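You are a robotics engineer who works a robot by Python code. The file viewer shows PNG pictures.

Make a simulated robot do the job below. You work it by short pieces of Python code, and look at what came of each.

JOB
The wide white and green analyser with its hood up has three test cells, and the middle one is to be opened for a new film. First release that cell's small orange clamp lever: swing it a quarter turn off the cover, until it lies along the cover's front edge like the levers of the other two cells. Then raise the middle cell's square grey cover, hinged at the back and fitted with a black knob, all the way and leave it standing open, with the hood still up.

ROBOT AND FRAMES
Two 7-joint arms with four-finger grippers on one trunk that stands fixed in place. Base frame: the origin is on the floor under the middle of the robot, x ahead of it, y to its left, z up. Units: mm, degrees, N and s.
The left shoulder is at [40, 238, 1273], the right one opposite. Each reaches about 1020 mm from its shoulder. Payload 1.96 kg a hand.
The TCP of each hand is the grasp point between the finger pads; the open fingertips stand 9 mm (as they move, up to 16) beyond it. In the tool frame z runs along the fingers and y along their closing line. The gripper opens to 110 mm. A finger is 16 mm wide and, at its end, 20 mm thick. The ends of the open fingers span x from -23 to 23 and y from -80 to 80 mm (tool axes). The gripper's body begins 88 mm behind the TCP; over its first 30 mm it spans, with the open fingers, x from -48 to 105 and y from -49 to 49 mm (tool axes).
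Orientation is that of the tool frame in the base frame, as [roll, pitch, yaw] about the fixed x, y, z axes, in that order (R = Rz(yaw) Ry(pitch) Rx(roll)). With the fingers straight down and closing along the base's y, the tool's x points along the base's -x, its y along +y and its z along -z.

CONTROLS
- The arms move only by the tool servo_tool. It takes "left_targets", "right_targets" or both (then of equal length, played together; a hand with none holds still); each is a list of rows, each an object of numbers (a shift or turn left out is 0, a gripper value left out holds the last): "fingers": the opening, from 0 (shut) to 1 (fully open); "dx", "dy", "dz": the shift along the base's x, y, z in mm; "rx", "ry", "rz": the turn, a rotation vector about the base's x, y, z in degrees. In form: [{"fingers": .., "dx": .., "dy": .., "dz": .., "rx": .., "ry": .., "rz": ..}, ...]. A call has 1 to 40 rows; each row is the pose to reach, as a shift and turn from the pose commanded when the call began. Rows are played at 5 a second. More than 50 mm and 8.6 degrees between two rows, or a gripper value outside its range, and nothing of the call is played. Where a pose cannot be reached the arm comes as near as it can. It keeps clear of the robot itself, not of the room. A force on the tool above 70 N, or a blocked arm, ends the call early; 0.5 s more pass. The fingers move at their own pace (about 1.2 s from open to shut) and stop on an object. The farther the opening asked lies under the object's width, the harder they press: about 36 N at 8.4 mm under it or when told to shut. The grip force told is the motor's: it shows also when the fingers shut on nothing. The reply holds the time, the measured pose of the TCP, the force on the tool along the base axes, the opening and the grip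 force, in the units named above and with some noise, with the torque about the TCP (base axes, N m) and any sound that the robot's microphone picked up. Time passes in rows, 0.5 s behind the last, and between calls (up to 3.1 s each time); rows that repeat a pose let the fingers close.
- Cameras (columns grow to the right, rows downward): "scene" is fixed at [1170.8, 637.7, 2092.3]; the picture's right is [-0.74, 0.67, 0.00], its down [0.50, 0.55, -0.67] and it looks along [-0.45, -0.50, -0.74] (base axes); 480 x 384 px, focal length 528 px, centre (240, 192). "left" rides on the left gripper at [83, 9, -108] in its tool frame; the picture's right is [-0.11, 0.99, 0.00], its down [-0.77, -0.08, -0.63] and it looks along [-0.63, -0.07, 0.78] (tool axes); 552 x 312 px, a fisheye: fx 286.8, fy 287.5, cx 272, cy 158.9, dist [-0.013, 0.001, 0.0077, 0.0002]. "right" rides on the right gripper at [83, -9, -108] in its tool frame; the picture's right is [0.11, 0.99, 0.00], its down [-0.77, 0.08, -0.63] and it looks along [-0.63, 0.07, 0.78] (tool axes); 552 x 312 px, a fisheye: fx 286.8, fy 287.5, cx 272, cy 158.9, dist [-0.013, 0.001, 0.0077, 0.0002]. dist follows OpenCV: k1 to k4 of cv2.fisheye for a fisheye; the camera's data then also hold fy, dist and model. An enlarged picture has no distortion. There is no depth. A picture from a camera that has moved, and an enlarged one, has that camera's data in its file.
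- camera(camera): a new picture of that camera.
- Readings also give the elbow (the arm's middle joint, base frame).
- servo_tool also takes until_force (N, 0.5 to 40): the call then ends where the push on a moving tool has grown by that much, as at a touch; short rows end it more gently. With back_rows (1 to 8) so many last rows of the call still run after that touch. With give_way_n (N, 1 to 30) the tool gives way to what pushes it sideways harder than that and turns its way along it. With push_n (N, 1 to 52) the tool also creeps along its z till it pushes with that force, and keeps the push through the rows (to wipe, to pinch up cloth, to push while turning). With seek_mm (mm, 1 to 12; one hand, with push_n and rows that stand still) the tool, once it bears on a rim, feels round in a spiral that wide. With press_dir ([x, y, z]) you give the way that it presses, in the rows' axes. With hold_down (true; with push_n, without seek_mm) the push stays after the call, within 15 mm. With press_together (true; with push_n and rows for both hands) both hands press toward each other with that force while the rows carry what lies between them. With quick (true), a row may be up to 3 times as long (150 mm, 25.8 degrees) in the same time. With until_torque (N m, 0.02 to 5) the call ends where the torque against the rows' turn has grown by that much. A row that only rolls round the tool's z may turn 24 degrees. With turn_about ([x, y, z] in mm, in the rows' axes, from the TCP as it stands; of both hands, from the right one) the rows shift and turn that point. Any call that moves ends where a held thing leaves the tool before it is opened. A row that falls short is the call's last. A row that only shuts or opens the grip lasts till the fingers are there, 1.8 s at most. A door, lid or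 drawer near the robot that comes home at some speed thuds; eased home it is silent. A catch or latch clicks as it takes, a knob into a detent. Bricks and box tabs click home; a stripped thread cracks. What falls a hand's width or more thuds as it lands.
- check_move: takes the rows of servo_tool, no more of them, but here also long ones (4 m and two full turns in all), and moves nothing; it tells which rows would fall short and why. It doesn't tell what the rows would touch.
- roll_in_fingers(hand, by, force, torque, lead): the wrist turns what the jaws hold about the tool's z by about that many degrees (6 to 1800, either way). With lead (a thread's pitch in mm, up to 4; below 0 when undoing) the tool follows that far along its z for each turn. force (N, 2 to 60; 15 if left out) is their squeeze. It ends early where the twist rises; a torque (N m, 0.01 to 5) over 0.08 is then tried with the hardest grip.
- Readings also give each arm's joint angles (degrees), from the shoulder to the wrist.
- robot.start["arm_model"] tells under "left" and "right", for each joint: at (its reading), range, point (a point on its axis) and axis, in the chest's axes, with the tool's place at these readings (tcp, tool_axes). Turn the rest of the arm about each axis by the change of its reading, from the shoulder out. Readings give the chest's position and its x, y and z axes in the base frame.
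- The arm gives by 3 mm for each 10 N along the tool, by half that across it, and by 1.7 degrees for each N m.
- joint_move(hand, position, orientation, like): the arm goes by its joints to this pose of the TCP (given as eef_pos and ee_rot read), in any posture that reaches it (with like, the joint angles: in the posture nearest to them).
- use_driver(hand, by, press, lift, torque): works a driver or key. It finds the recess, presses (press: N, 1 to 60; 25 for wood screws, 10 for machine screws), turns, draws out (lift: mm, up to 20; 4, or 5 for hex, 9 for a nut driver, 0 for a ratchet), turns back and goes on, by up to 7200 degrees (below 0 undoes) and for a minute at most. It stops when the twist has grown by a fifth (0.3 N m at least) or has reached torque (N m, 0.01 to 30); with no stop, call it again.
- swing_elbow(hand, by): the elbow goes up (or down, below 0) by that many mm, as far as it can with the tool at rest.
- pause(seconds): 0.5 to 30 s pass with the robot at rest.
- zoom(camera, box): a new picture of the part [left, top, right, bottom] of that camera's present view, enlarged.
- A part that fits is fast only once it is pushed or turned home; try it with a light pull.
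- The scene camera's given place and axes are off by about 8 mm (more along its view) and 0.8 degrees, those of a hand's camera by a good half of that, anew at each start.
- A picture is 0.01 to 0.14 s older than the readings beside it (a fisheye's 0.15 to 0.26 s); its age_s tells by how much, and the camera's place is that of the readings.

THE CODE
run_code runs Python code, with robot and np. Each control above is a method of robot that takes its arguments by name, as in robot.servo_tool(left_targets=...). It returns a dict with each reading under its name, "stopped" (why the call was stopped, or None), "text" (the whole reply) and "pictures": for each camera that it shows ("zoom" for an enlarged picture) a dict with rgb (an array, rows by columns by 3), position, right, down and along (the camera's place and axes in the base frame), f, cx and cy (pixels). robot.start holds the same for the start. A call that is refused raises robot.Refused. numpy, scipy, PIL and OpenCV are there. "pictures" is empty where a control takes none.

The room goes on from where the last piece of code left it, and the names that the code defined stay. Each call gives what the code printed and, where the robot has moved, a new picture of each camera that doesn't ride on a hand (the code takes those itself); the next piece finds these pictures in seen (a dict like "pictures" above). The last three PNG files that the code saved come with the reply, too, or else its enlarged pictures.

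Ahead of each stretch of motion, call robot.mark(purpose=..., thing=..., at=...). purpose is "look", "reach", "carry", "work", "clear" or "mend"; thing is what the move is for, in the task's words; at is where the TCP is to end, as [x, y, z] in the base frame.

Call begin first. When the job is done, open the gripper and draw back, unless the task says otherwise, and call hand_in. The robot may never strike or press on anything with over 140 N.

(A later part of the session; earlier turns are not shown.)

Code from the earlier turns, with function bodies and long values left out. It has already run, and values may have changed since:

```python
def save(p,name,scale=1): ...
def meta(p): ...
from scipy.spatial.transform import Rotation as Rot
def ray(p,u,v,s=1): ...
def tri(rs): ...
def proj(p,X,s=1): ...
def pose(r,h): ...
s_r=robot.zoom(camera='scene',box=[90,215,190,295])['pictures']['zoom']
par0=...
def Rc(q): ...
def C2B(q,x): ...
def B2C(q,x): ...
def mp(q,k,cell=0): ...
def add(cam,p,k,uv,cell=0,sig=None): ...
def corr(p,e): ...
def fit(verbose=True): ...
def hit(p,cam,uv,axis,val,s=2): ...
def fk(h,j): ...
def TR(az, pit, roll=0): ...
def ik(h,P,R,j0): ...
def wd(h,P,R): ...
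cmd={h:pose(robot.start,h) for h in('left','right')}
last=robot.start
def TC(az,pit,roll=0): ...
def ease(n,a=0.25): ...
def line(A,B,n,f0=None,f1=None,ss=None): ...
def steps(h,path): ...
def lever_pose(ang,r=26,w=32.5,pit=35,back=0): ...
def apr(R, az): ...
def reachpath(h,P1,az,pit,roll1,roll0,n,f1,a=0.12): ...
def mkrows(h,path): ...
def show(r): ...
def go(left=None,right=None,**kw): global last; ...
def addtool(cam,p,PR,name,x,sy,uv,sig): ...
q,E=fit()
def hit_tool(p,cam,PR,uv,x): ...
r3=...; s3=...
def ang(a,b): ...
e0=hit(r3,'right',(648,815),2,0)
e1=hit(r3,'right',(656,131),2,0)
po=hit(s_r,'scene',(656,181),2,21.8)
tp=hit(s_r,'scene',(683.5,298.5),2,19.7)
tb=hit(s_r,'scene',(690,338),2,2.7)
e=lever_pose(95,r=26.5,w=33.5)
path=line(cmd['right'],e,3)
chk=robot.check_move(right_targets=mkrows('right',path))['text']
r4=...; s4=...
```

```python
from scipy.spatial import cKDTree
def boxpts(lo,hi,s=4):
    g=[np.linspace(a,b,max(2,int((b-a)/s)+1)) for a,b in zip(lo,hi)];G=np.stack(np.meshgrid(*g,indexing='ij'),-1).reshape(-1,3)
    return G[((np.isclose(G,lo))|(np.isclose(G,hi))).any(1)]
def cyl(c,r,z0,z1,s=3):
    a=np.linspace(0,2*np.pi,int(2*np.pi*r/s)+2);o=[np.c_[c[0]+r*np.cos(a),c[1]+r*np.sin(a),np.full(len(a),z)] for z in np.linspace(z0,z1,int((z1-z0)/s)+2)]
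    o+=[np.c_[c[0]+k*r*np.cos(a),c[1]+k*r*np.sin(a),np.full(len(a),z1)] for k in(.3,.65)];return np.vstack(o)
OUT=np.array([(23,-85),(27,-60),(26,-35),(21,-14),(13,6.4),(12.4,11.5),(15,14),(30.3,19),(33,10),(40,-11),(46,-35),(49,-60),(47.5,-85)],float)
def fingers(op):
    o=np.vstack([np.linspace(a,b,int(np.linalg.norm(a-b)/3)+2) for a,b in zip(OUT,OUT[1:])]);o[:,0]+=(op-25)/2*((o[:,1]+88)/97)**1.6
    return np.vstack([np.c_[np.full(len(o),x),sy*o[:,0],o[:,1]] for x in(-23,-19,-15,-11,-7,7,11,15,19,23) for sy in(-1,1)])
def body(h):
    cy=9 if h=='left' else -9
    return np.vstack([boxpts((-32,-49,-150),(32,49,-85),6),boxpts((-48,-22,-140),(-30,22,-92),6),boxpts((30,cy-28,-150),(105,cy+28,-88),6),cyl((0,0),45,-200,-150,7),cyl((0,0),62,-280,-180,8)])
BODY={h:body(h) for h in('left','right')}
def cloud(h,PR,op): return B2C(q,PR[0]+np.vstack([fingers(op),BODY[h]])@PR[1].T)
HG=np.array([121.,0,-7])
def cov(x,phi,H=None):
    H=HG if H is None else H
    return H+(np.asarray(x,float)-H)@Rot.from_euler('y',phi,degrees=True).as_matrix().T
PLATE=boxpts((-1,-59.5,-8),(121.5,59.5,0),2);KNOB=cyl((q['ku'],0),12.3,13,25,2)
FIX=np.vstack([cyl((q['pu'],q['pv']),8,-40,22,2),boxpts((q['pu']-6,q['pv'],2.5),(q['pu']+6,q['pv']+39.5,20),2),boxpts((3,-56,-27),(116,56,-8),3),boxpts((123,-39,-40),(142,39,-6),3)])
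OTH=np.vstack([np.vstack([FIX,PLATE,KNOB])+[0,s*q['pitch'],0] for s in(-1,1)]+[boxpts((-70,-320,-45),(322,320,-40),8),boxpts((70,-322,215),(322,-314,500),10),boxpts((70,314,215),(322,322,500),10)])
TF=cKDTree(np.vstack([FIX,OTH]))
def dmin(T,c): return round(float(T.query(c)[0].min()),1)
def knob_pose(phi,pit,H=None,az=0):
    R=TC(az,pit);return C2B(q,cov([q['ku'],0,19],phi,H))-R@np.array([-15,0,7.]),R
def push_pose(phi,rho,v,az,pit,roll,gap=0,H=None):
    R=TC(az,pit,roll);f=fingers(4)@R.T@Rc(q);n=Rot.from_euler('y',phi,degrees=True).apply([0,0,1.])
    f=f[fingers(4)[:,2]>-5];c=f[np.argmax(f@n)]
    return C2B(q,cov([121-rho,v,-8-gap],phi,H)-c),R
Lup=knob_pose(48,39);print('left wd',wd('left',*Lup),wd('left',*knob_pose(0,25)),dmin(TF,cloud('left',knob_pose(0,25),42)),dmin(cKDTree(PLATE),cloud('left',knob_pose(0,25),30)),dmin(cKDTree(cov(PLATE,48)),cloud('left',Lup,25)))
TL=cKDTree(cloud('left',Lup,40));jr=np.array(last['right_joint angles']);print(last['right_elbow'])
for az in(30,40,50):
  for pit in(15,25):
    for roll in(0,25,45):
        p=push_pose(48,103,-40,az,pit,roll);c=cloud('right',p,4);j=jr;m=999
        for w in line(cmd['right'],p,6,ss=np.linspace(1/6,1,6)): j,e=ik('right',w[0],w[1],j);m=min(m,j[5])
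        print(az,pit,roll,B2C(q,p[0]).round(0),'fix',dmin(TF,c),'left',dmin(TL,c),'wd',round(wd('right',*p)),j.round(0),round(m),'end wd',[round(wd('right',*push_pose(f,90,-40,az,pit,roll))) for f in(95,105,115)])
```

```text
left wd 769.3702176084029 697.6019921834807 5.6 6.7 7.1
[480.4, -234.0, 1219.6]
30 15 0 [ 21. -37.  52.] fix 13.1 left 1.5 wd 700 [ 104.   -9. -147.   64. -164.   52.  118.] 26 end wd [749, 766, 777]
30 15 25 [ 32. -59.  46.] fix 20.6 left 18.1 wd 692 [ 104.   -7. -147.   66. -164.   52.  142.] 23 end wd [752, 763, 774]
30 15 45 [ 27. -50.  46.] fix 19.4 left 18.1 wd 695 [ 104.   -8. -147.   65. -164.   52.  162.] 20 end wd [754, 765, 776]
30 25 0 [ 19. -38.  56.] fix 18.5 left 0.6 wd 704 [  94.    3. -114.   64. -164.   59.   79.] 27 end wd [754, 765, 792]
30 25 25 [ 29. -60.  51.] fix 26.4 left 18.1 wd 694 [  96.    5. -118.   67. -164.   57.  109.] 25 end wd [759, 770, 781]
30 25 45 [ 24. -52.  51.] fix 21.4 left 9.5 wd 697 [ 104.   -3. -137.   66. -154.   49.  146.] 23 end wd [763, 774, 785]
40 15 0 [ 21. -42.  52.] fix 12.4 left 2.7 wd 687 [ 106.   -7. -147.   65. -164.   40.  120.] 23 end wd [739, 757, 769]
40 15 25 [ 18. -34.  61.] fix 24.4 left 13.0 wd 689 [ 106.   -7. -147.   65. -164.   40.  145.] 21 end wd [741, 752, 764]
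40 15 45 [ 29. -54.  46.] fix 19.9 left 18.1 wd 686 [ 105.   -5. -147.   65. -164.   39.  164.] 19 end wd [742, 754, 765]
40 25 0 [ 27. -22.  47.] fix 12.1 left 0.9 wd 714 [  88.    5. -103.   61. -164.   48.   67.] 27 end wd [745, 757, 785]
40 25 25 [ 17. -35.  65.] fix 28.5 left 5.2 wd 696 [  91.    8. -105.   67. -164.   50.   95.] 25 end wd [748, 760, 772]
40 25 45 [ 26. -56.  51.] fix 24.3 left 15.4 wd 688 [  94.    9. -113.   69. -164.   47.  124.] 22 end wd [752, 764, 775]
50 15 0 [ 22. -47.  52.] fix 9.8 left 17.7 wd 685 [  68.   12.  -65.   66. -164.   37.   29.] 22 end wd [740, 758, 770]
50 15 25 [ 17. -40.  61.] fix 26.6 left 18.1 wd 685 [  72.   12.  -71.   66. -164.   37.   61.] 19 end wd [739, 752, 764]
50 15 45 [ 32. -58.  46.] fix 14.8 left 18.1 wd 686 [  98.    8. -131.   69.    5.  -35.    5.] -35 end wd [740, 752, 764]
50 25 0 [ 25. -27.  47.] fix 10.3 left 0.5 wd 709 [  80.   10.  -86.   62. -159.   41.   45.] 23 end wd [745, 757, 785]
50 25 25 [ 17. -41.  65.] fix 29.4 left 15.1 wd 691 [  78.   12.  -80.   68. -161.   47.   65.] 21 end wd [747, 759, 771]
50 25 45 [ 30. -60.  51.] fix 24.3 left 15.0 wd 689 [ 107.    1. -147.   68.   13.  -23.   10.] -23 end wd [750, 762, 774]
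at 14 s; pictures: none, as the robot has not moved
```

```python
RA=(40,20,22)
def push_pose(phi,rho,v,az,pit,roll,gap=0,H=None):
    R=TC(az,pit,roll);F=fingers(4);f=F[F[:,2]>-5]@R.T@Rc(q);n=Rot.from_euler('y',phi,degrees=True).apply([0,0,1.])
    c=f[np.argmax(f@n)];top=np.array([23,0,17.])@R.T@Rc(q)
    x=cov([121-rho,0,-8-gap-(c-top)@n],phi,H)-top;x[1]=v
    return C2B(q,x),R
stand=(C2B(q,[-22,-100,72]),TC(*RA))
c0=cmd['right'];Pm=pose(last,'right')[0]
def bez(P0,P1,P2,s): return (1-s)**2*P0+2*s*(1-s)*P1+s*s*P2
rv=Rot.from_matrix(stand[1]@c0[1].T).as_rotvec()
Pa=c0[0]+Rc(q)@[1,0,0]
rp=[(Pa,c0[1],22)]*4
for s in ease(14,0.3):
    k=max(0,(s-0.15)/0.85)
    rp.append((bez(Pa,Pa+Rc(q)@[0,-8,42],stand[0],s),Rot.from_rotvec(rv*k).as_matrix()@c0[1],22 if s<0.6 else 4))
kp=knob_pose(0,25);lpre=(kp[0]-32*kp[1][:,2]+[0,0,12],kp[1])
r0=apr(cmd['left'][1],q['yaw']);print(r0)
lp=reachpath('left',lpre[0],q['yaw'],25,0,r0,25,44,a=0.18)
rp+= [rp[-1]]*(len(lp)-len(rp))
print(steps('left',lp),steps('right',rp))
TK=cKDTree(np.vstack([PLATE,KNOB]))
jl=np.array(last['left_joint angles']);j=jr
for i,(a,b) in enumerate(zip(lp,rp)):
    ca,cb=cloud('left',a,a[2]),cloud('right',b,b[2]);jl,e1=ik('left',a[0],a[1],jl);j,e2=ik('right',b[0],b[1],j)
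    print(i,'L',dmin(TF,ca),dmin(TK,ca),'R',dmin(TF,cb),dmin(TK,cb),'LR',dmin(cKDTree(ca),cb),jl.round(0),j.round(0))
TS=cKDTree(cloud('right',stand,4))
lift=[knob_pose(48*s,25+14*s) for s in np.linspace(0,1,7)]
for a in lift:
    jl,e1=ik('left',a[0],a[1],jl);print(dmin(TS,cloud('left',a,44)),jl.round(0),round(e1,1))
hp=push_pose(48,103,-42,*RA);print(B2C(q,hp[0]),dmin(TL,cloud('right',hp,4)),dmin(TF,cloud('right',hp,4)))
print(robot.check_move(left_targets=mkrows('left',lp+lift+[lift[-1]]*4),right_targets=mkrows('right',rp+[stand]*7+line(stand,hp,4)))['text'])
```

```text
149.4883604450096
(np.float64(30.890119368575956), np.float64(7.9520504306474935)) (np.float64(12.213260474394245), np.float64(8.320740061084223))
0 L 539.6 597.6 R 3.3 3.9 LR 448.5 [ 112.   41.  -58.  131. -100.  142. -127.] [ 83.   3. -85.  33. -69.  56. -72.]
1 L 528.8 585.1 R 3.3 3.9 LR 436.9 [ 112.   41.  -59.  131. -102.  141. -126.] [ 83.   3. -85.  33. -69.  56. -72.]
2 L 511.2 564.7 R 3.3 3.9 LR 418.1 [ 111.   42.  -60.  130. -105.  140. -123.] [ 83.   3. -85.  33. -69.  56. -72.]
3 L 487.7 537.2 R 3.3 3.9 LR 392.8 [ 109.   42.  -61.  130. -109.  139. -119.] [ 83.   3. -85.  33. -69.  56. -72.]
4 L 460.0 504.4 R 3.5 4.7 LR 362.8 [ 107.   42.  -62.  129. -113.  137. -113.] [ 83.   3. -85.  33. -69.  56. -72.]
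5 L 432.7 472.5 R 3.5 5.1 LR 333.5 [ 104.   42.  -62.  128. -118.  135. -107.] [ 83.   4. -85.  34. -69.  56. -72.]
6 L 407.9 442.5 R 3.6 6.3 LR 305.6 [ 102.   42.  -62.  127. -123.  133. -101.] [ 84.   4. -85.  35. -70.  56. -71.]
7 L 382.0 414.1 R 4.3 8.8 LR 273.6 [  98.   42.  -62.  126. -128.  130.  -95.] [ 84.   7. -86.  42. -71.  50. -62.]
8 L 354.4 387.3 R 8.5 15.7 LR 233.5 [  95.   41.  -62.  125. -132.  128.  -89.] [ 84.  12. -89.  53. -75.  37. -42.]
9 L 328.0 361.7 R 10.9 24.6 LR 191.7 [  92.   41.  -61.  123. -137.  125.  -83.] [ 87.  14. -96.  61. -83.  25. -16.]
10 L 302.6 337.1 R 13.8 32.0 LR 155.9 [  88.   40.  -60.  121. -141.  123.  -77.] [  84.   17.  -91.   68. -115.   26.   17.]
11 L 277.7 311.8 R 16.0 36.7 LR 127.0 [  85.   39.  -58.  119. -145.  120.  -71.] [  79.   18.  -83.   74. -140.   35.   35.]
12 L 252.3 285.8 R 21.3 38.9 LR 108.7 [  81.   38.  -56.  117. -149.  117.  -66.] [  76.   18.  -78.   79. -158.   44.   47.]
13 L 227.0 259.4 R 27.3 42.6 LR 99.5 [  77.   36.  -54.  114. -153.  113.  -60.] [  84.   19.  -92.   81. -164.   45.   71.]
14 L 202.5 232.6 R 30.9 47.9 LR 72.8 [  73.   34.  -52.  111. -156.  110.  -55.] [  97.   16. -111.   82. -164.   45.   95.]
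15 L 179.0 205.8 R 34.3 53.0 LR 52.3 [  69.   32.  -49.  108. -160.  106.  -49.] [ 107.    9. -129.   83. -164.   46.  118.]
16 L 154.9 179.1 R 36.9 56.5 LR 32.7 [  66.   29.  -46.  105. -162.  102.  -44.] [ 112.    3. -140.   84. -164.   46.  132.]
17 L 128.7 152.6 R 37.9 57.7 LR 19.2 [  63.   27.  -43.  101. -164.   96.  -39.] [ 114.    1. -143.   84. -164.   47.  136.]
18 L 98.5 125.7 R 37.9 57.7 LR 10.7 [  61.   25.  -42.   96. -164.   89.  -32.] [ 114.    1. -143.   84. -164.   47.  136.]
19 L 65.9 98.9 R 37.9 57.7 LR 10.1 [  60.   22.  -41.   91. -164.   82.  -25.] [ 114.    1. -143.   84. -164.   47.  136.]
20 L 35.2 69.2 R 37.9 57.7 LR 15.8 [  58.   19.  -38.   86. -164.   75.  -20.] [ 114.    1. -143.   84. -164.   47.  136.]
21 L 17.0 48.1 R 37.9 57.7 LR 20.8 [  56.   16.  -35.   82. -164.   70.  -18.] [ 114.    1. -143.   84. -164.   47.  136.]
22 L 13.1 36.3 R 37.9 57.7 LR 23.7 [  56.   14.  -32.   78. -164.   66.  -16.] [ 114.    1. -143.   84. -164.   47.  136.]
23 L 14.7 28.2 R 37.9 57.7 LR 24.6 [  55.   13.  -31.   76. -163.   64.  -15.] [ 114.    1. -143.   84. -164.   47.  136.]
24 L 15.5 25.8 R 37.9 57.7 LR 24.9 [  55.   12.  -30.   75. -163.   63.  -15.] [ 114.    1. -143.   84. -164.   47.  136.]
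22.3 [  56.    9.  -30.   66. -161.   57.  -17.] 0.0
22.4 [  59.    9.  -31.   64. -161.   60.  -17.] 0.0
23.7 [  62.    8.  -32.   61. -161.   63.  -18.] 0.0
25.1 [  66.    7.  -33.   57. -160.   65.  -19.] 0.0
26.4 [  69.    6.  -34.   52. -160.   66.  -21.] 0.0
32.9 [  73.    3.  -34.   45. -158.   67.  -23.] 0.0
43.2 [  77.    1.  -34.   36. -157.   66.  -27.] 0.0
[ 25.72 -42.    52.62] 20.3 23.0
right hand would fall short: row 14, 15, 16, 17, 18, 19, 20, 21, 22, 23, 24, 25, 26, 27, 28, 29, 30, 31, 32, 33, 34, 35, 36 (row 14: joint 5 at its end (1 is at the shoulder); short by 6.0 mm and 4.0 degrees; another posture of the arm reaches the last pose)
at 14 s; pictures: scene
```

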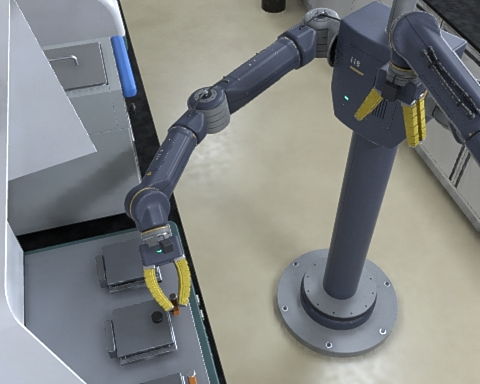

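```python
def contact(PR,phi,H=None):
    f=cov(B2C(q,PR[0]+fingers(4)@PR[1].T),-phi,H);f=f[(np.abs(f[:,1])<59.5)&(f[:,0]>-1)]
    return f[np.argmax(f[:,2])]
def push_pose(phi,rho,v,az,pit,roll,gap=0,H=None):
    R=TC(az,pit,roll);top=np.array([23,0,17.])@R.T@Rc(q);n=Rot.from_euler('y',phi,degrees=True).apply([0,0,1.])
    x=cov([121-rho,0,-8],phi,H)-top;x[1]=v
    c=contact((C2B(q,x),R),phi,H);x=x-n*(c[2]+8+gap)
    return C2B(q,x),R
def leave(stand,n=12):
    rv=Rot.from_matrix(stand[1]@c0[1].T).as_rotvec();rp=[(Pa,c0[1],22)]*3
    for s in ease(n,0.3):
        k=max(0,(s-0.15)/0.85)
        rp.append((bez(Pa,Pa+Rc(q)@[0,-8,42],stand[0],s),Rot.from_rotvec(rv*k).as_matrix()@c0[1],22 if s<0.6 else 4))
    return rp
for RA in [(52,28,28),(58,25,28),(58,30,30),(64,27,30),(70,25,30)]:
    hp=push_pose(48,100,-42,*RA);stand=(C2B(q,[-2,-105,80]),TC(*RA))
    pp=[push_pose(48+s*60,100-8*s,-42+4*s,RA[0]+s*(46-RA[0]),RA[1]+s*(24-RA[1]),RA[2]*(1-s*.7)) for s in np.linspace(0,1,11)[1:]]
    full=leave(stand)+line(stand,hp,5)+pp
    j=jr;js=[]
    for b in full: j,e=ik('right',b[0],b[1],j);js.append(j)
    js=np.array(js)
    print(RA,B2C(q,hp[0]),'contact',contact(hp,48),contact(pp[4],78),contact(pp[-1],108),'L',dmin(TL,cloud('right',hp,4)),'F',dmin(TF,cloud('right',hp,4)),'j5',js[:,4].min().round(),'j6',js[:,5].min().round(),'wd',round(wd('right',*pp[-1])))
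    print('   ',robot.check_move(right_targets=mkrows('right',full))['text'])
```

```text
(52, 28, 28) [ 27.73 -42.    54.9 ] contact [ 34.73 -40.84  -8.  ] [ 33.4  -37.69  -8.  ] [ 27.94 -34.34  -8.  ] L 11.7 F 27.9 j5 -157.0 j6 25.0 wd 763
    every row is in reach
(58, 25, 28) [ 28.47 -42.    52.72] contact [ 30.49 -58.38  -8.  ] [ 33.56 -36.03  -8.  ] [ 27.94 -34.34  -8.  ] L 15.7 F 26.2 j5 -152.0 j6 21.0 wd 763
    every row is in reach
(58, 30, 30) [ 27.36 -42.    55.06] contact [ 29.12 -58.53  -8.  ] [ 33.79 -36.24  -8.  ] [ 28.12 -34.55  -8.  ] L 8.1 F 28.0 j5 -143.0 j6 23.0 wd 763
    every row is in reach
(64, 27, 30) [ 27.77 -42.    52.44] contact [ 31.64 -58.28  -8.  ] [ 33.95 -34.57  -8.  ] [ 28.12 -34.55  -8.  ] L 14.0 F 26.1 j5 -136.0 j6 21.0 wd 763
    every row is in reach
(70, 25, 30) [ 27.94 -42.    49.97] contact [ 34.28 -57.85  -8.  ] [ 34.08 -32.9   -8.  ] [ 28.12 -34.55  -8.  ] L 19.8 F 23.6 j5 -133.0 j6 16.0 wd 763
    every row is in reach
at 14 s; pictures: scene
```

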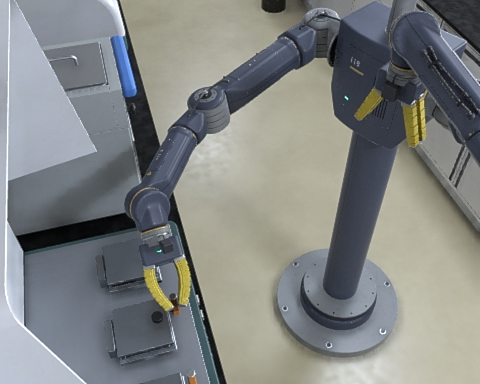

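```python
RA=(56,25,28);stand=(C2B(q,[-10,-106,74]),TC(*RA))
rp=leave(stand,12)[2:]
lp2=[(cmd['left'][0],cmd['left'][1],None)]+lp
rp+=[rp[-1]]*(len(lp2)-len(rp))
print(steps('left',lp2),steps('right',rp))
lr=min(dmin(cKDTree(cloud('left',a,a[2] or 110)),cloud('right',b,b[2])) for a,b in zip(lp2[12:],rp[12:]));print('hands',lr,[dmin(TF,cloud('right',b,b[2])) for b in rp[:13]])
chk=robot.check_move(left_targets=mkrows('left',lp2),right_targets=mkrows('right',rp))['text'];print(chk)
if 'every row' in chk and lr>25:
    robot.mark(purpose='clear',thing="the middle cell's orange clamp lever",at=[round(float(x),1) for x in stand[0]])
    r=go(right=rp[:1])
    if r['right_width']>18:
        robot.mark(purpose='reach',thing="the black knob of the middle cell's cover",at=[round(float(x),1) for x in kp[0]])
        r=go(left=lp2[1:],right=rp[1:]);rd5=r
        l5=robot.zoom(camera='left',box=[165,10,395,240])['pictures']['zoom'];save(l5,'a.png',2)
        s5=robot.zoom(camera='scene',box=[130,280,205,340])['pictures']['zoom'];save(s5,'b.png',2)
        R5=robot.camera(camera='right')['pictures']['right'];save(R5,'c.png',2)
        for k in ('post','loB','loF','knob','cBL','cBR','cFL','cFR'): print(k,proj(corr(l5,E['left']),mp(q,k),2))
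```

```text
(np.float64(30.890119368575956), np.float64(7.9520504306474935)) (np.float64(15.422424359103315), np.float64(8.249370036565184))
hands 24.4 [3.3, 3.5, 3.5, 4.2, 7.2, 10.6, 14.0, 17.6, 26.4, 33.7, 39.5, 42.4, 41.2]
every row is in reach
at 14 s; pictures: scene
```

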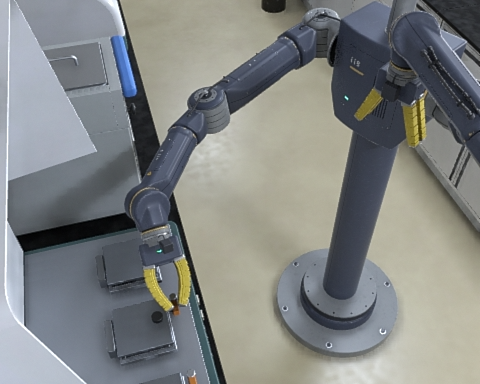

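```python
stand=(C2B(q,[-12,-116,76]),TC(*RA))
rp=leave(stand,12)[2:];rp+=[rp[-1]]*(len(lp2)-len(rp))
lr=min(dmin(cKDTree(cloud('left',a,a[2] or 110)),cloud('right',b,b[2])) for a,b in zip(lp2[12:],rp[12:]));print('hands',lr)
chk=robot.check_move(left_targets=mkrows('left',lp2),right_targets=mkrows('right',rp))['text'];print(chk)
if 'every row' in chk and lr>25:
    robot.mark(purpose='clear',thing="the middle cell's orange clamp lever",at=[round(float(x),1) for x in stand[0]])
    r=go(right=rp[:1])
    if r['right_width']>18:
        robot.mark(purpose='reach',thing="the black knob of the middle cell's cover",at=[round(float(x),1) for x in kp[0]])
        r=go(left=lp2[1:],right=rp[1:]);rd5=r
        l5=robot.zoom(camera='left',box=[165,10,395,240])['pictures']['zoom'];save(l5,'a.png',2)
        s5=robot.zoom(camera='scene',box=[130,280,205,340])['pictures']['zoom'];save(s5,'b.png',2)
        R5=robot.camera(camera='right')['pictures']['right'];save(R5,'c.png',2)
        for k in ('post','loB','loF','knob','cBL','cBR','cFL','cFR'): print(k,proj(corr(l5,E['left']),mp(q,k),2))
```

```text
hands 32.5
every row is in reach
t 15.6 stopped None
left cell [-568.75 -162.95  300.1 ] err [0. 0. 0.] [0. 0. 0.] Fcell [ 0.49 -0.31 -0.1 ] Tcell [ 0.03  0.   -0.03] w 109.9 0.2 j [112.1, 41.0, -58.1, 131.0, -99.6, 142.0, -127.9]
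right cell [-23.64 -15.97  33.5 ] err [-1.66  0.42  0.  ] [ 0.2  -0.32 -0.02] Fcell [-0.4  -0.09 -0.9 ] Tcell [-0.   -0.01 -0.01] w 23.3 4.3 j [82.8, 3.7, -84.4, 34.1, -69.5, 55.3, -71.7]
["right joints allow a turn about the tool's z of: [250.0, -100.0]"]
t 21.5 stopped None
left cell [-6.54 -0.29 61.4 ] err [-1.11  0.23  0.33] [0.01 0.22 0.13] Fcell [0.54 0.04 0.7 ] Tcell [-0.02  0.    0.  ] w 44.9 3.9 j [58.7, 16.6, -39.6, 74.9, -158.8, 58.6, -6.0]
right cell [ -13.09 -115.08   74.9 ] err [-0.56  1.31 -1.1 ] [ 0.11 -0.21  0.38] Fcell [ 0.18 -0.13  0.2 ] Tcell [-0.   -0.01  0.04] w 6.1 5.5 j [82.8, 25.1, -88.7, 86.1, -158.5, 43.9, 74.8]
["left joints allow a turn about the tool's z of: [260.0, -190.0]", "right joints allow a turn about the tool's z of: [130.0, -280.0]"]
post [851.99 928.82]
loB [563.12 912.31]
loF [568.94 995.84]
knob [525.26 661.91]
cBL [235.86 343.99]
cBR [793.99 283.65]
cFL [194.61 889.26]
cFR [911.11 834.23]
at 21 s; pictures: scene, a.png, b.png, c.png
```

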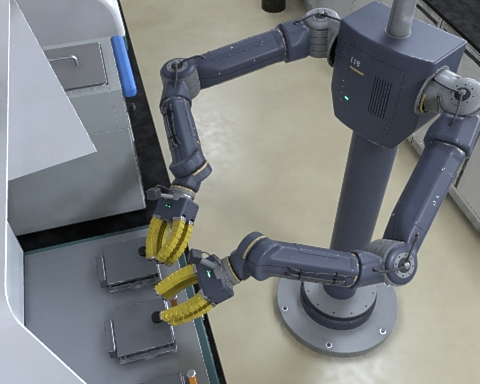

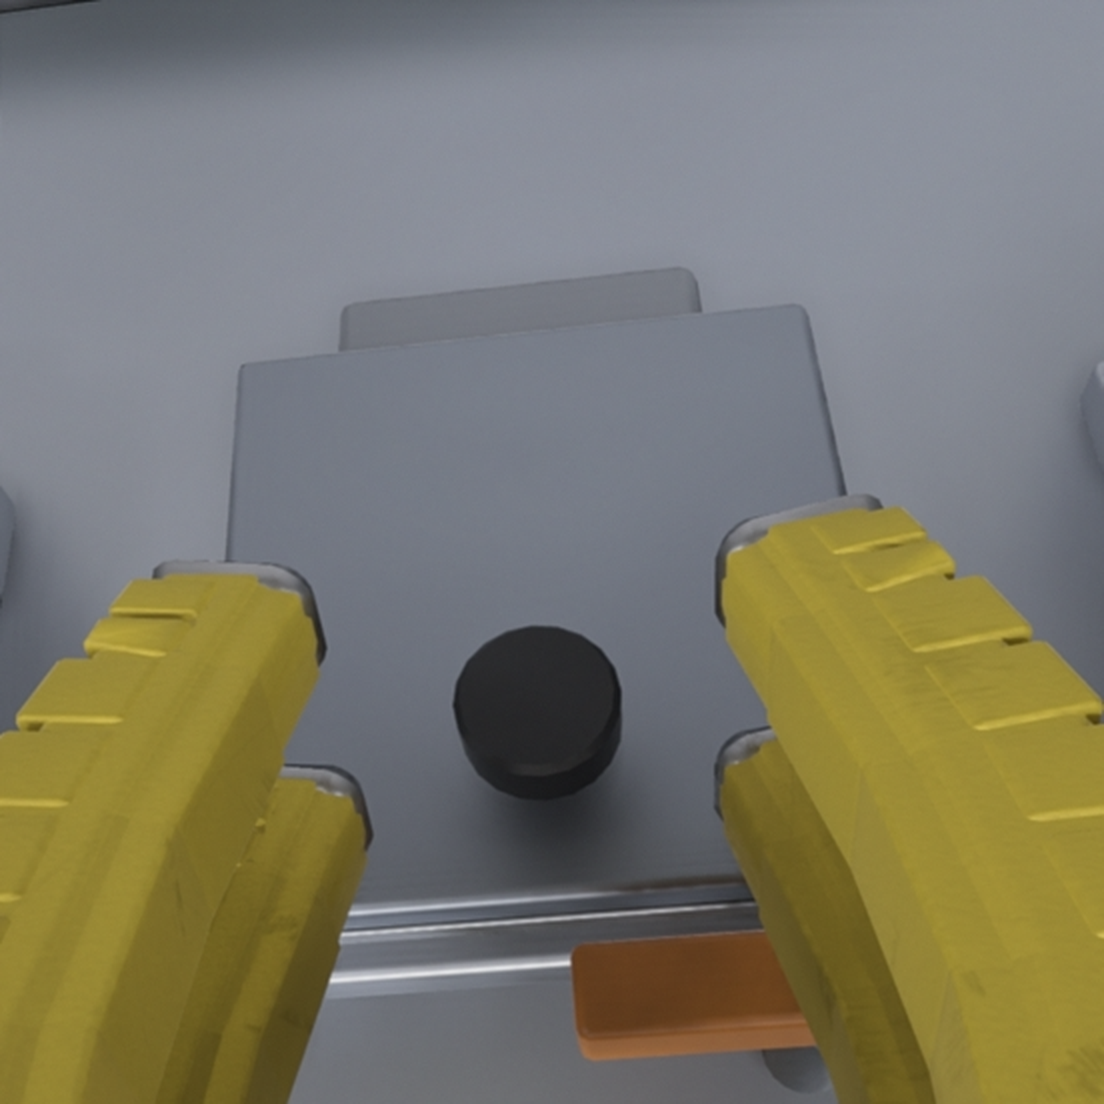

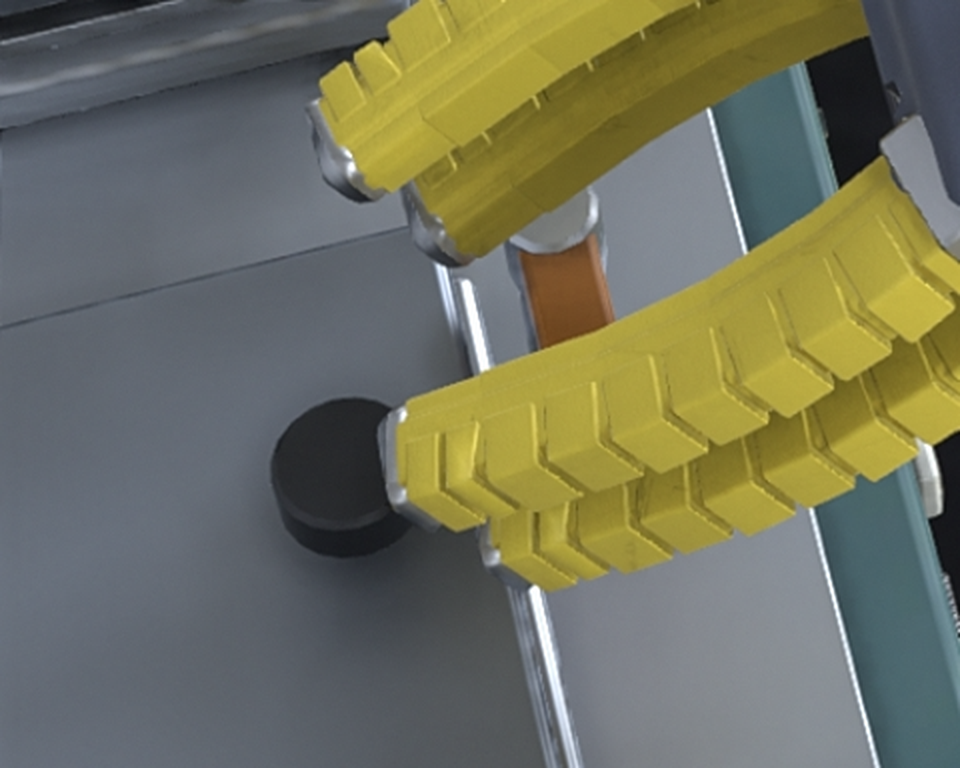

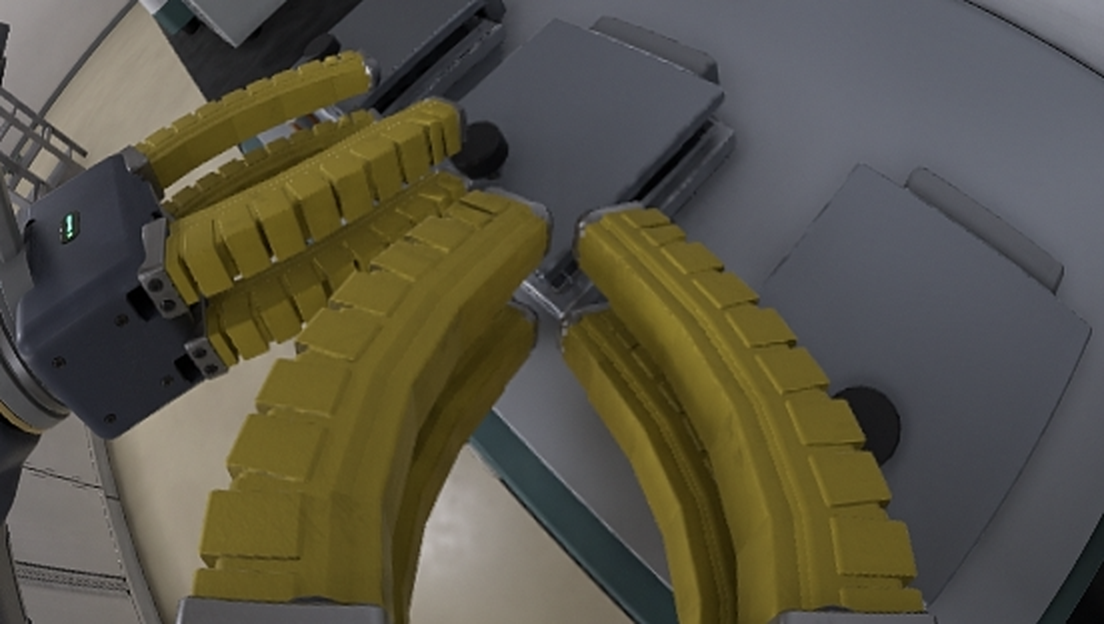

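```python
for k,uv in dict(knob=(538,695),cBL=(242,366),cBR=(803,307),hL=(345,306),hR=(690,269),loB=(574,946),loF=(581,1035)).items(): add('left',l5,k,uv,0,2 if k=='knob' else 4)
PL5=pose(rd5,'left')
for n,x,l,r_,sl,sr in [('lA',23,(135,580),(902,508),(408,485),(320,83)),('lB',23,(196,612),(836,553),(440,434),(367,102)),('lC',23.2,(122,721),(919,651),(533,404),(457,35)),('lD',23.2,(20,717),(1028,627),(540,462),None)]:
    par0[n+'y']=25;par0[n+'z']=0
    for cam,p,sy,uv in(('left',l5,-1,l),('left',l5,1,r_),('scene',s5,-1,sl),('scene',s5,1,sr)):
        if uv: addtool(cam,p,PL5,n,x,sy,uv,4)
q_old=dict(q);q,E=fit()
print(mp(q,'knob'),mp(q_old,'knob'))
for uv,x in[((315,630),15),((725,580),15),((366,830),-15),((723,790),-15)]: print(hit_tool(l5,'left',PL5,uv,x))
zz=robot.zoom(camera='right',box=[280,0,390,100])['pictures']['zoom'];save(zz,'a.png',2)
zh=robot.zoom(camera='scene',box=[100,335,135,368])['pictures']['zoom'];save(zh,'b.png',2)
```

```text
{'ox': '889.5±0.6', 'oy': '87.8±0.2', 'oz': '1033.4±0.5', 'yaw': '-26.4±0.1', 'D': '121.0±0.4', 'W': '117.2±0.3', 'pitch': '189.9±0.3', 'pu': '-20.7±0.3', 'pv': '-42.1±0.2', 'pw': '21.8±0.3', 'ku': '23.5±0.3', 'kw': '24.8±0.3', 'll': '39.2±0.2', 'lw': '6.0±0.2', 'lt': '19.7±0.3', 'hu': '141.9±0.4', 'hv': '38.4±0.2', 'hw': '-6.1±0.4', 'bu': '-4.1±0.4', 'bv': '62.1±0.2', 'bw': '-27.4±0.4', 'du': '-56.2±0.4', 'dv': '308.3±0.4', 'dw': '-40.0±0.4', 'dub': '323.2±2.3', 'fy': '71.3±0.9', 'fz': '3.8±1.2', 'br': '245.4±0.6', 'bh': '45.3±4.3', 'ba': '-27.7±0.1', 'Ay': '31.3±0.3', 'Az': '12.1±0.7', 'By': '23.8±0.3', 'Bz': '2.8±0.8', 'Cy': '29.7±0.2', 'Cz': '-14.4±0.8', 'Ddy': '40.0±0.3', 'Ddz': '-11.0±0.8', 'Ty': '12.9±0.4', 'Tz': '6.2±0.9', 'lAy': '41.6±0.4', 'lAz': '11.6±0.8', 'lBy': '33.2±0.3', 'lBz': '3.9±0.8', 'lCy': '36.5±0.3', 'lCz':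 '-14.2±0.8', 'lDy': '46.8±0.4', 'lDz': '-12.2±0.8'}
{'scene': array([  0.95,  -5.29, -15.52,   0.9 ,   0.35,   0.68]), 'left': array([-2.64, -8.04,  5.57, -0.06,  0.01,  0.06]), 'right': array([-3.11, -0.15,  0.08, -0.76,  0.01, -0.11])} rms 0.6395792853185778
[('right', 'knob-1', array([-2.33,  0.22])), ('scene', 'A', array([0.79, 2.85])), ('scene', 'lA', array([0.22, 3.75]))]
[ 910.57   77.33 1058.22] [ 910.67   77.12 1058.61]
[ 15.   -23.09  10.83]
[15.   23.48 13.49]
[-15.  -22.6   9.2]
[-15.    23.26  11.41]
at 21 s; pictures: a.png, b.png
```

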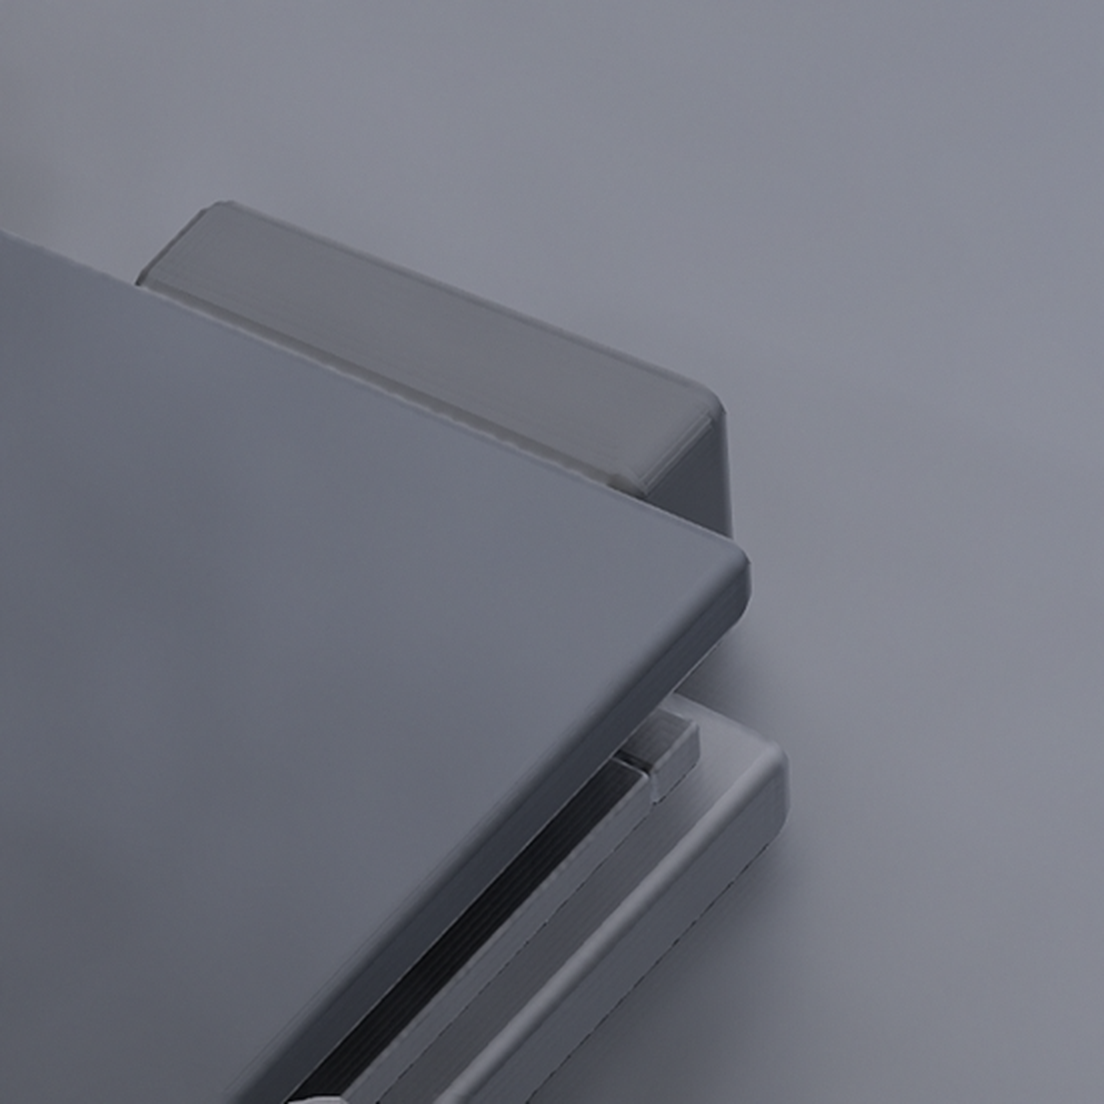

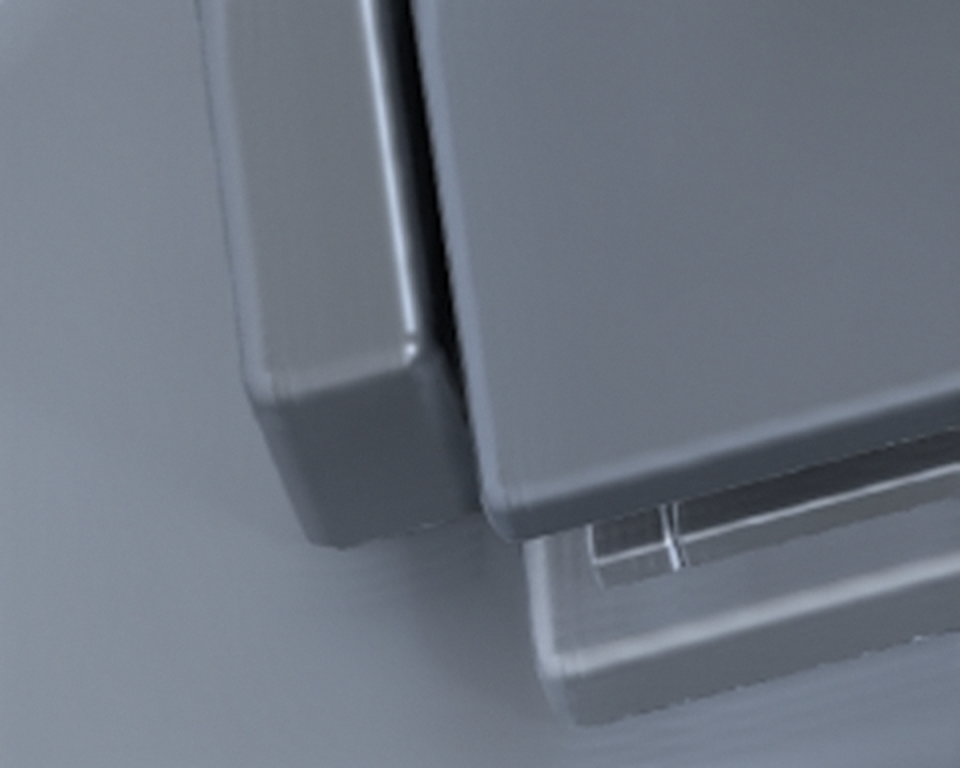

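```python
HG=np.array([124.,0,-5.5])
cmd['left']=(PL5[0],cmd['left'][1])
kp=knob_pose(0,25)
robot.mark(purpose='reach',thing="the black knob of the middle cell's cover",at=[round(float(x),1) for x in kp[0]])
r=go(left=line(cmd['left'],kp,6,44,36)+[(kp[0],kp[1],16)])
l6=robot.zoom(camera='left',box=[165,10,395,240])['pictures']['zoom'];save(l6,'a.png',2)
s6=robot.zoom(camera='scene',box=[125,285,200,345])['pictures']['zoom'];save(s6,'b.png',2)
r6=robot.zoom(camera='right',box=[180,20,310,140])['pictures']['zoom'];save(r6,'c.png',2)
```

```text
t 24.2 stopped None
left cell [25.47  0.83 35.61] err [ 2.13 -0.13  0.05] [ 0.01  0.22 -0.11] Fcell [-2.46  1.35  0.3 ] Tcell [ 0.02  0.03 -0.02] w 24.4 28.4 j [59.5, 12.8, -39.4, 65.3, -155.8, 52.1, -9.1]
right cell [ -13.29 -115.27   75.31] err [-0.66  1.21 -1.1 ] [ 0.11 -0.21  0.38] Fcell [ 0.98 -0.18  0.3 ] Tcell [0.   0.02 0.03] w 6.1 5.5 j [82.8, 25.1, -88.7, 86.1, -158.5, 43.9, 74.8]
["left joints allow a turn about the tool's z of: [260.0, -190.0]"]
at 24 s; pictures: scene, a.png, b.png, c.png
```

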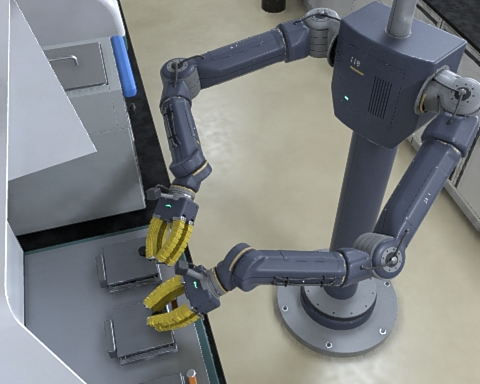

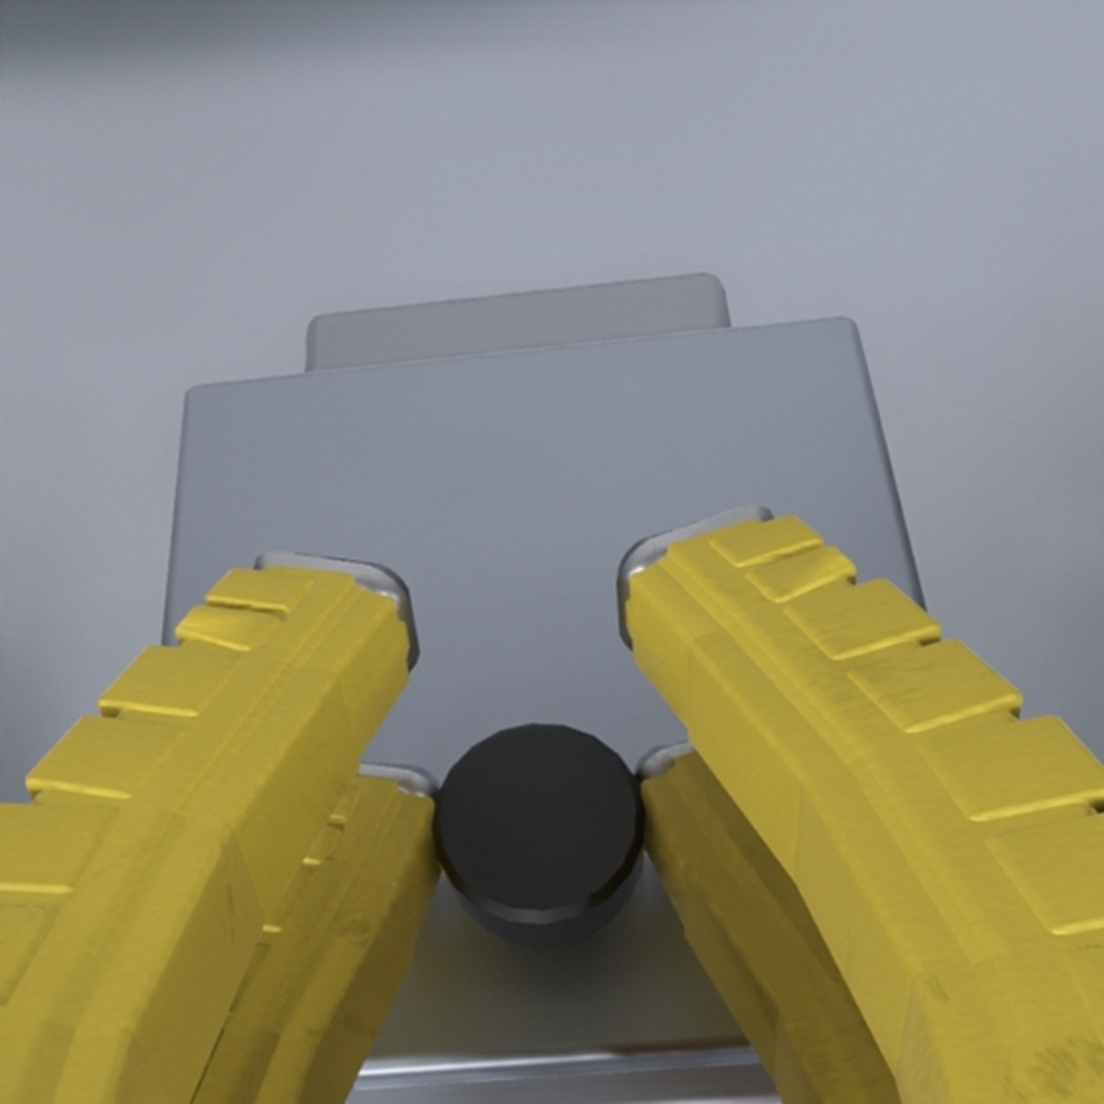

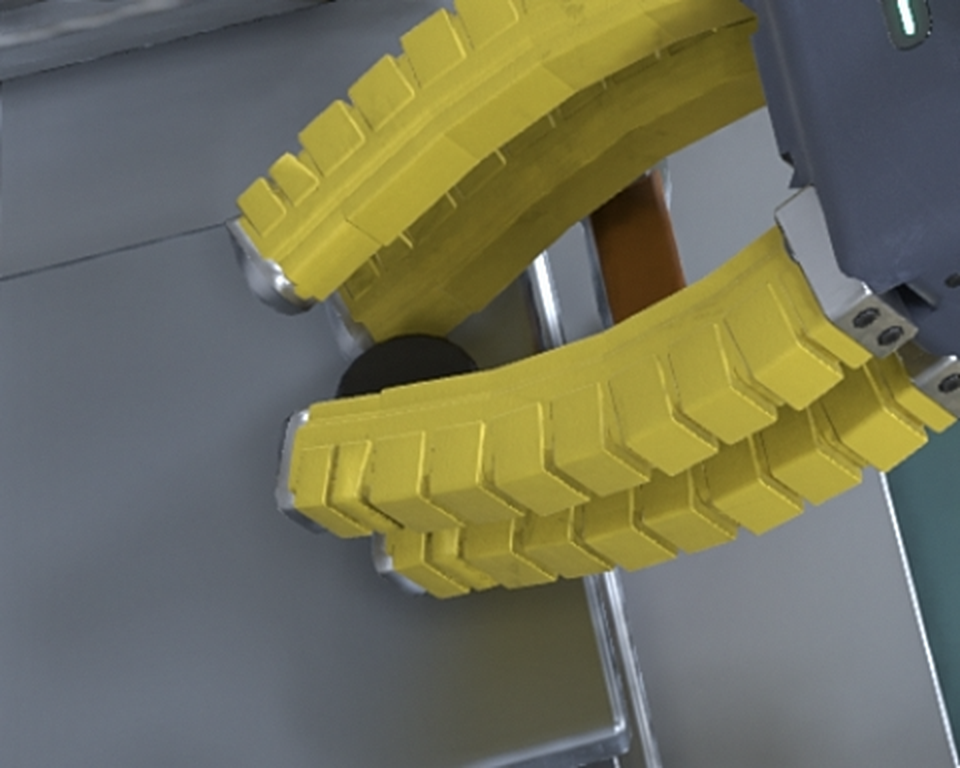

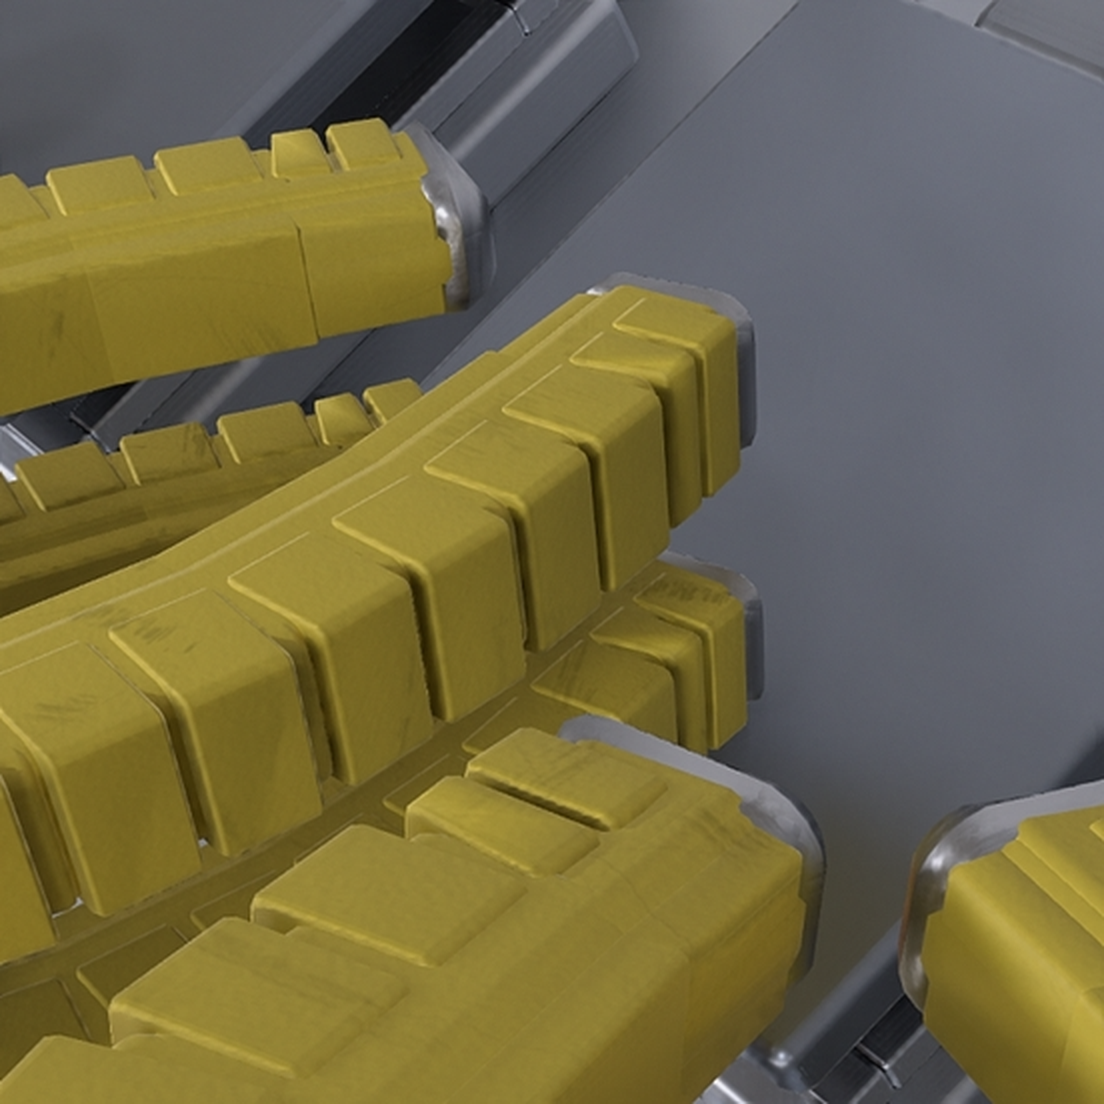

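```python
lift=[]
for s in ease(16,0.2):
    P,R=knob_pose(47*s,25+14*s);lift.append((P-0.7*min(1,4*s)*R[:,2],R))
print(steps('left',lift),wd('left',*lift[-1]))
chk=robot.check_move(left_targets=mkrows('left',lift))['text'];print(chk)
if 'every row' in chk:
    robot.mark(purpose='work',thing="the middle cell's grey cover, by its black knob",at=[round(float(x),1) for x in lift[-1][0]])
    r=go(left=lift,until_force=15);rd7=r
    l7=robot.zoom(camera='left',box=[165,40,395,270])['pictures']['zoom'];save(l7,'a.png',2)
    s7=robot.zoom(camera='scene',box=[85,280,195,368])['pictures']['zoom'];save(s7,'b.png',2)
    r7=robot.zoom(camera='right',box=[190,0,400,180])['pictures']['zoom'];save(r7,'c.png',2)
```

```text
(np.float64(6.844724872339964), np.float64(1.0937500000000067)) 767.0500286431533
every row is in reach
t 28.7 stopped None
left cell [ 77.03  -0.06 102.61] err [ 0.15 -0.14  1.4 ] [ 0.15  0.15 -0.15] Fcell [-5.19  0.33  3.  ] Tcell [ 0.    0.18 -0.01] w 24.4 27.0 j [80.6, 4.5, -51.2, 36.2, -141.0, 61.3, -19.7]
right cell [ -13.87 -115.     75.81] err [-1.06  1.71 -0.6 ] [-0.05 -0.46  0.3 ] Fcell [0.63 0.53 0.7 ] Tcell [-0.04 -0.03 -0.01] w 6.1 5.3 j [82.8, 25.1, -88.7, 86.1, -158.5, 44.0, 74.7]
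["left joints allow a turn about the tool's z of: [160.0, -200.0]"]
at 29 s; pictures: scene, a.png, b.png, c.png
```

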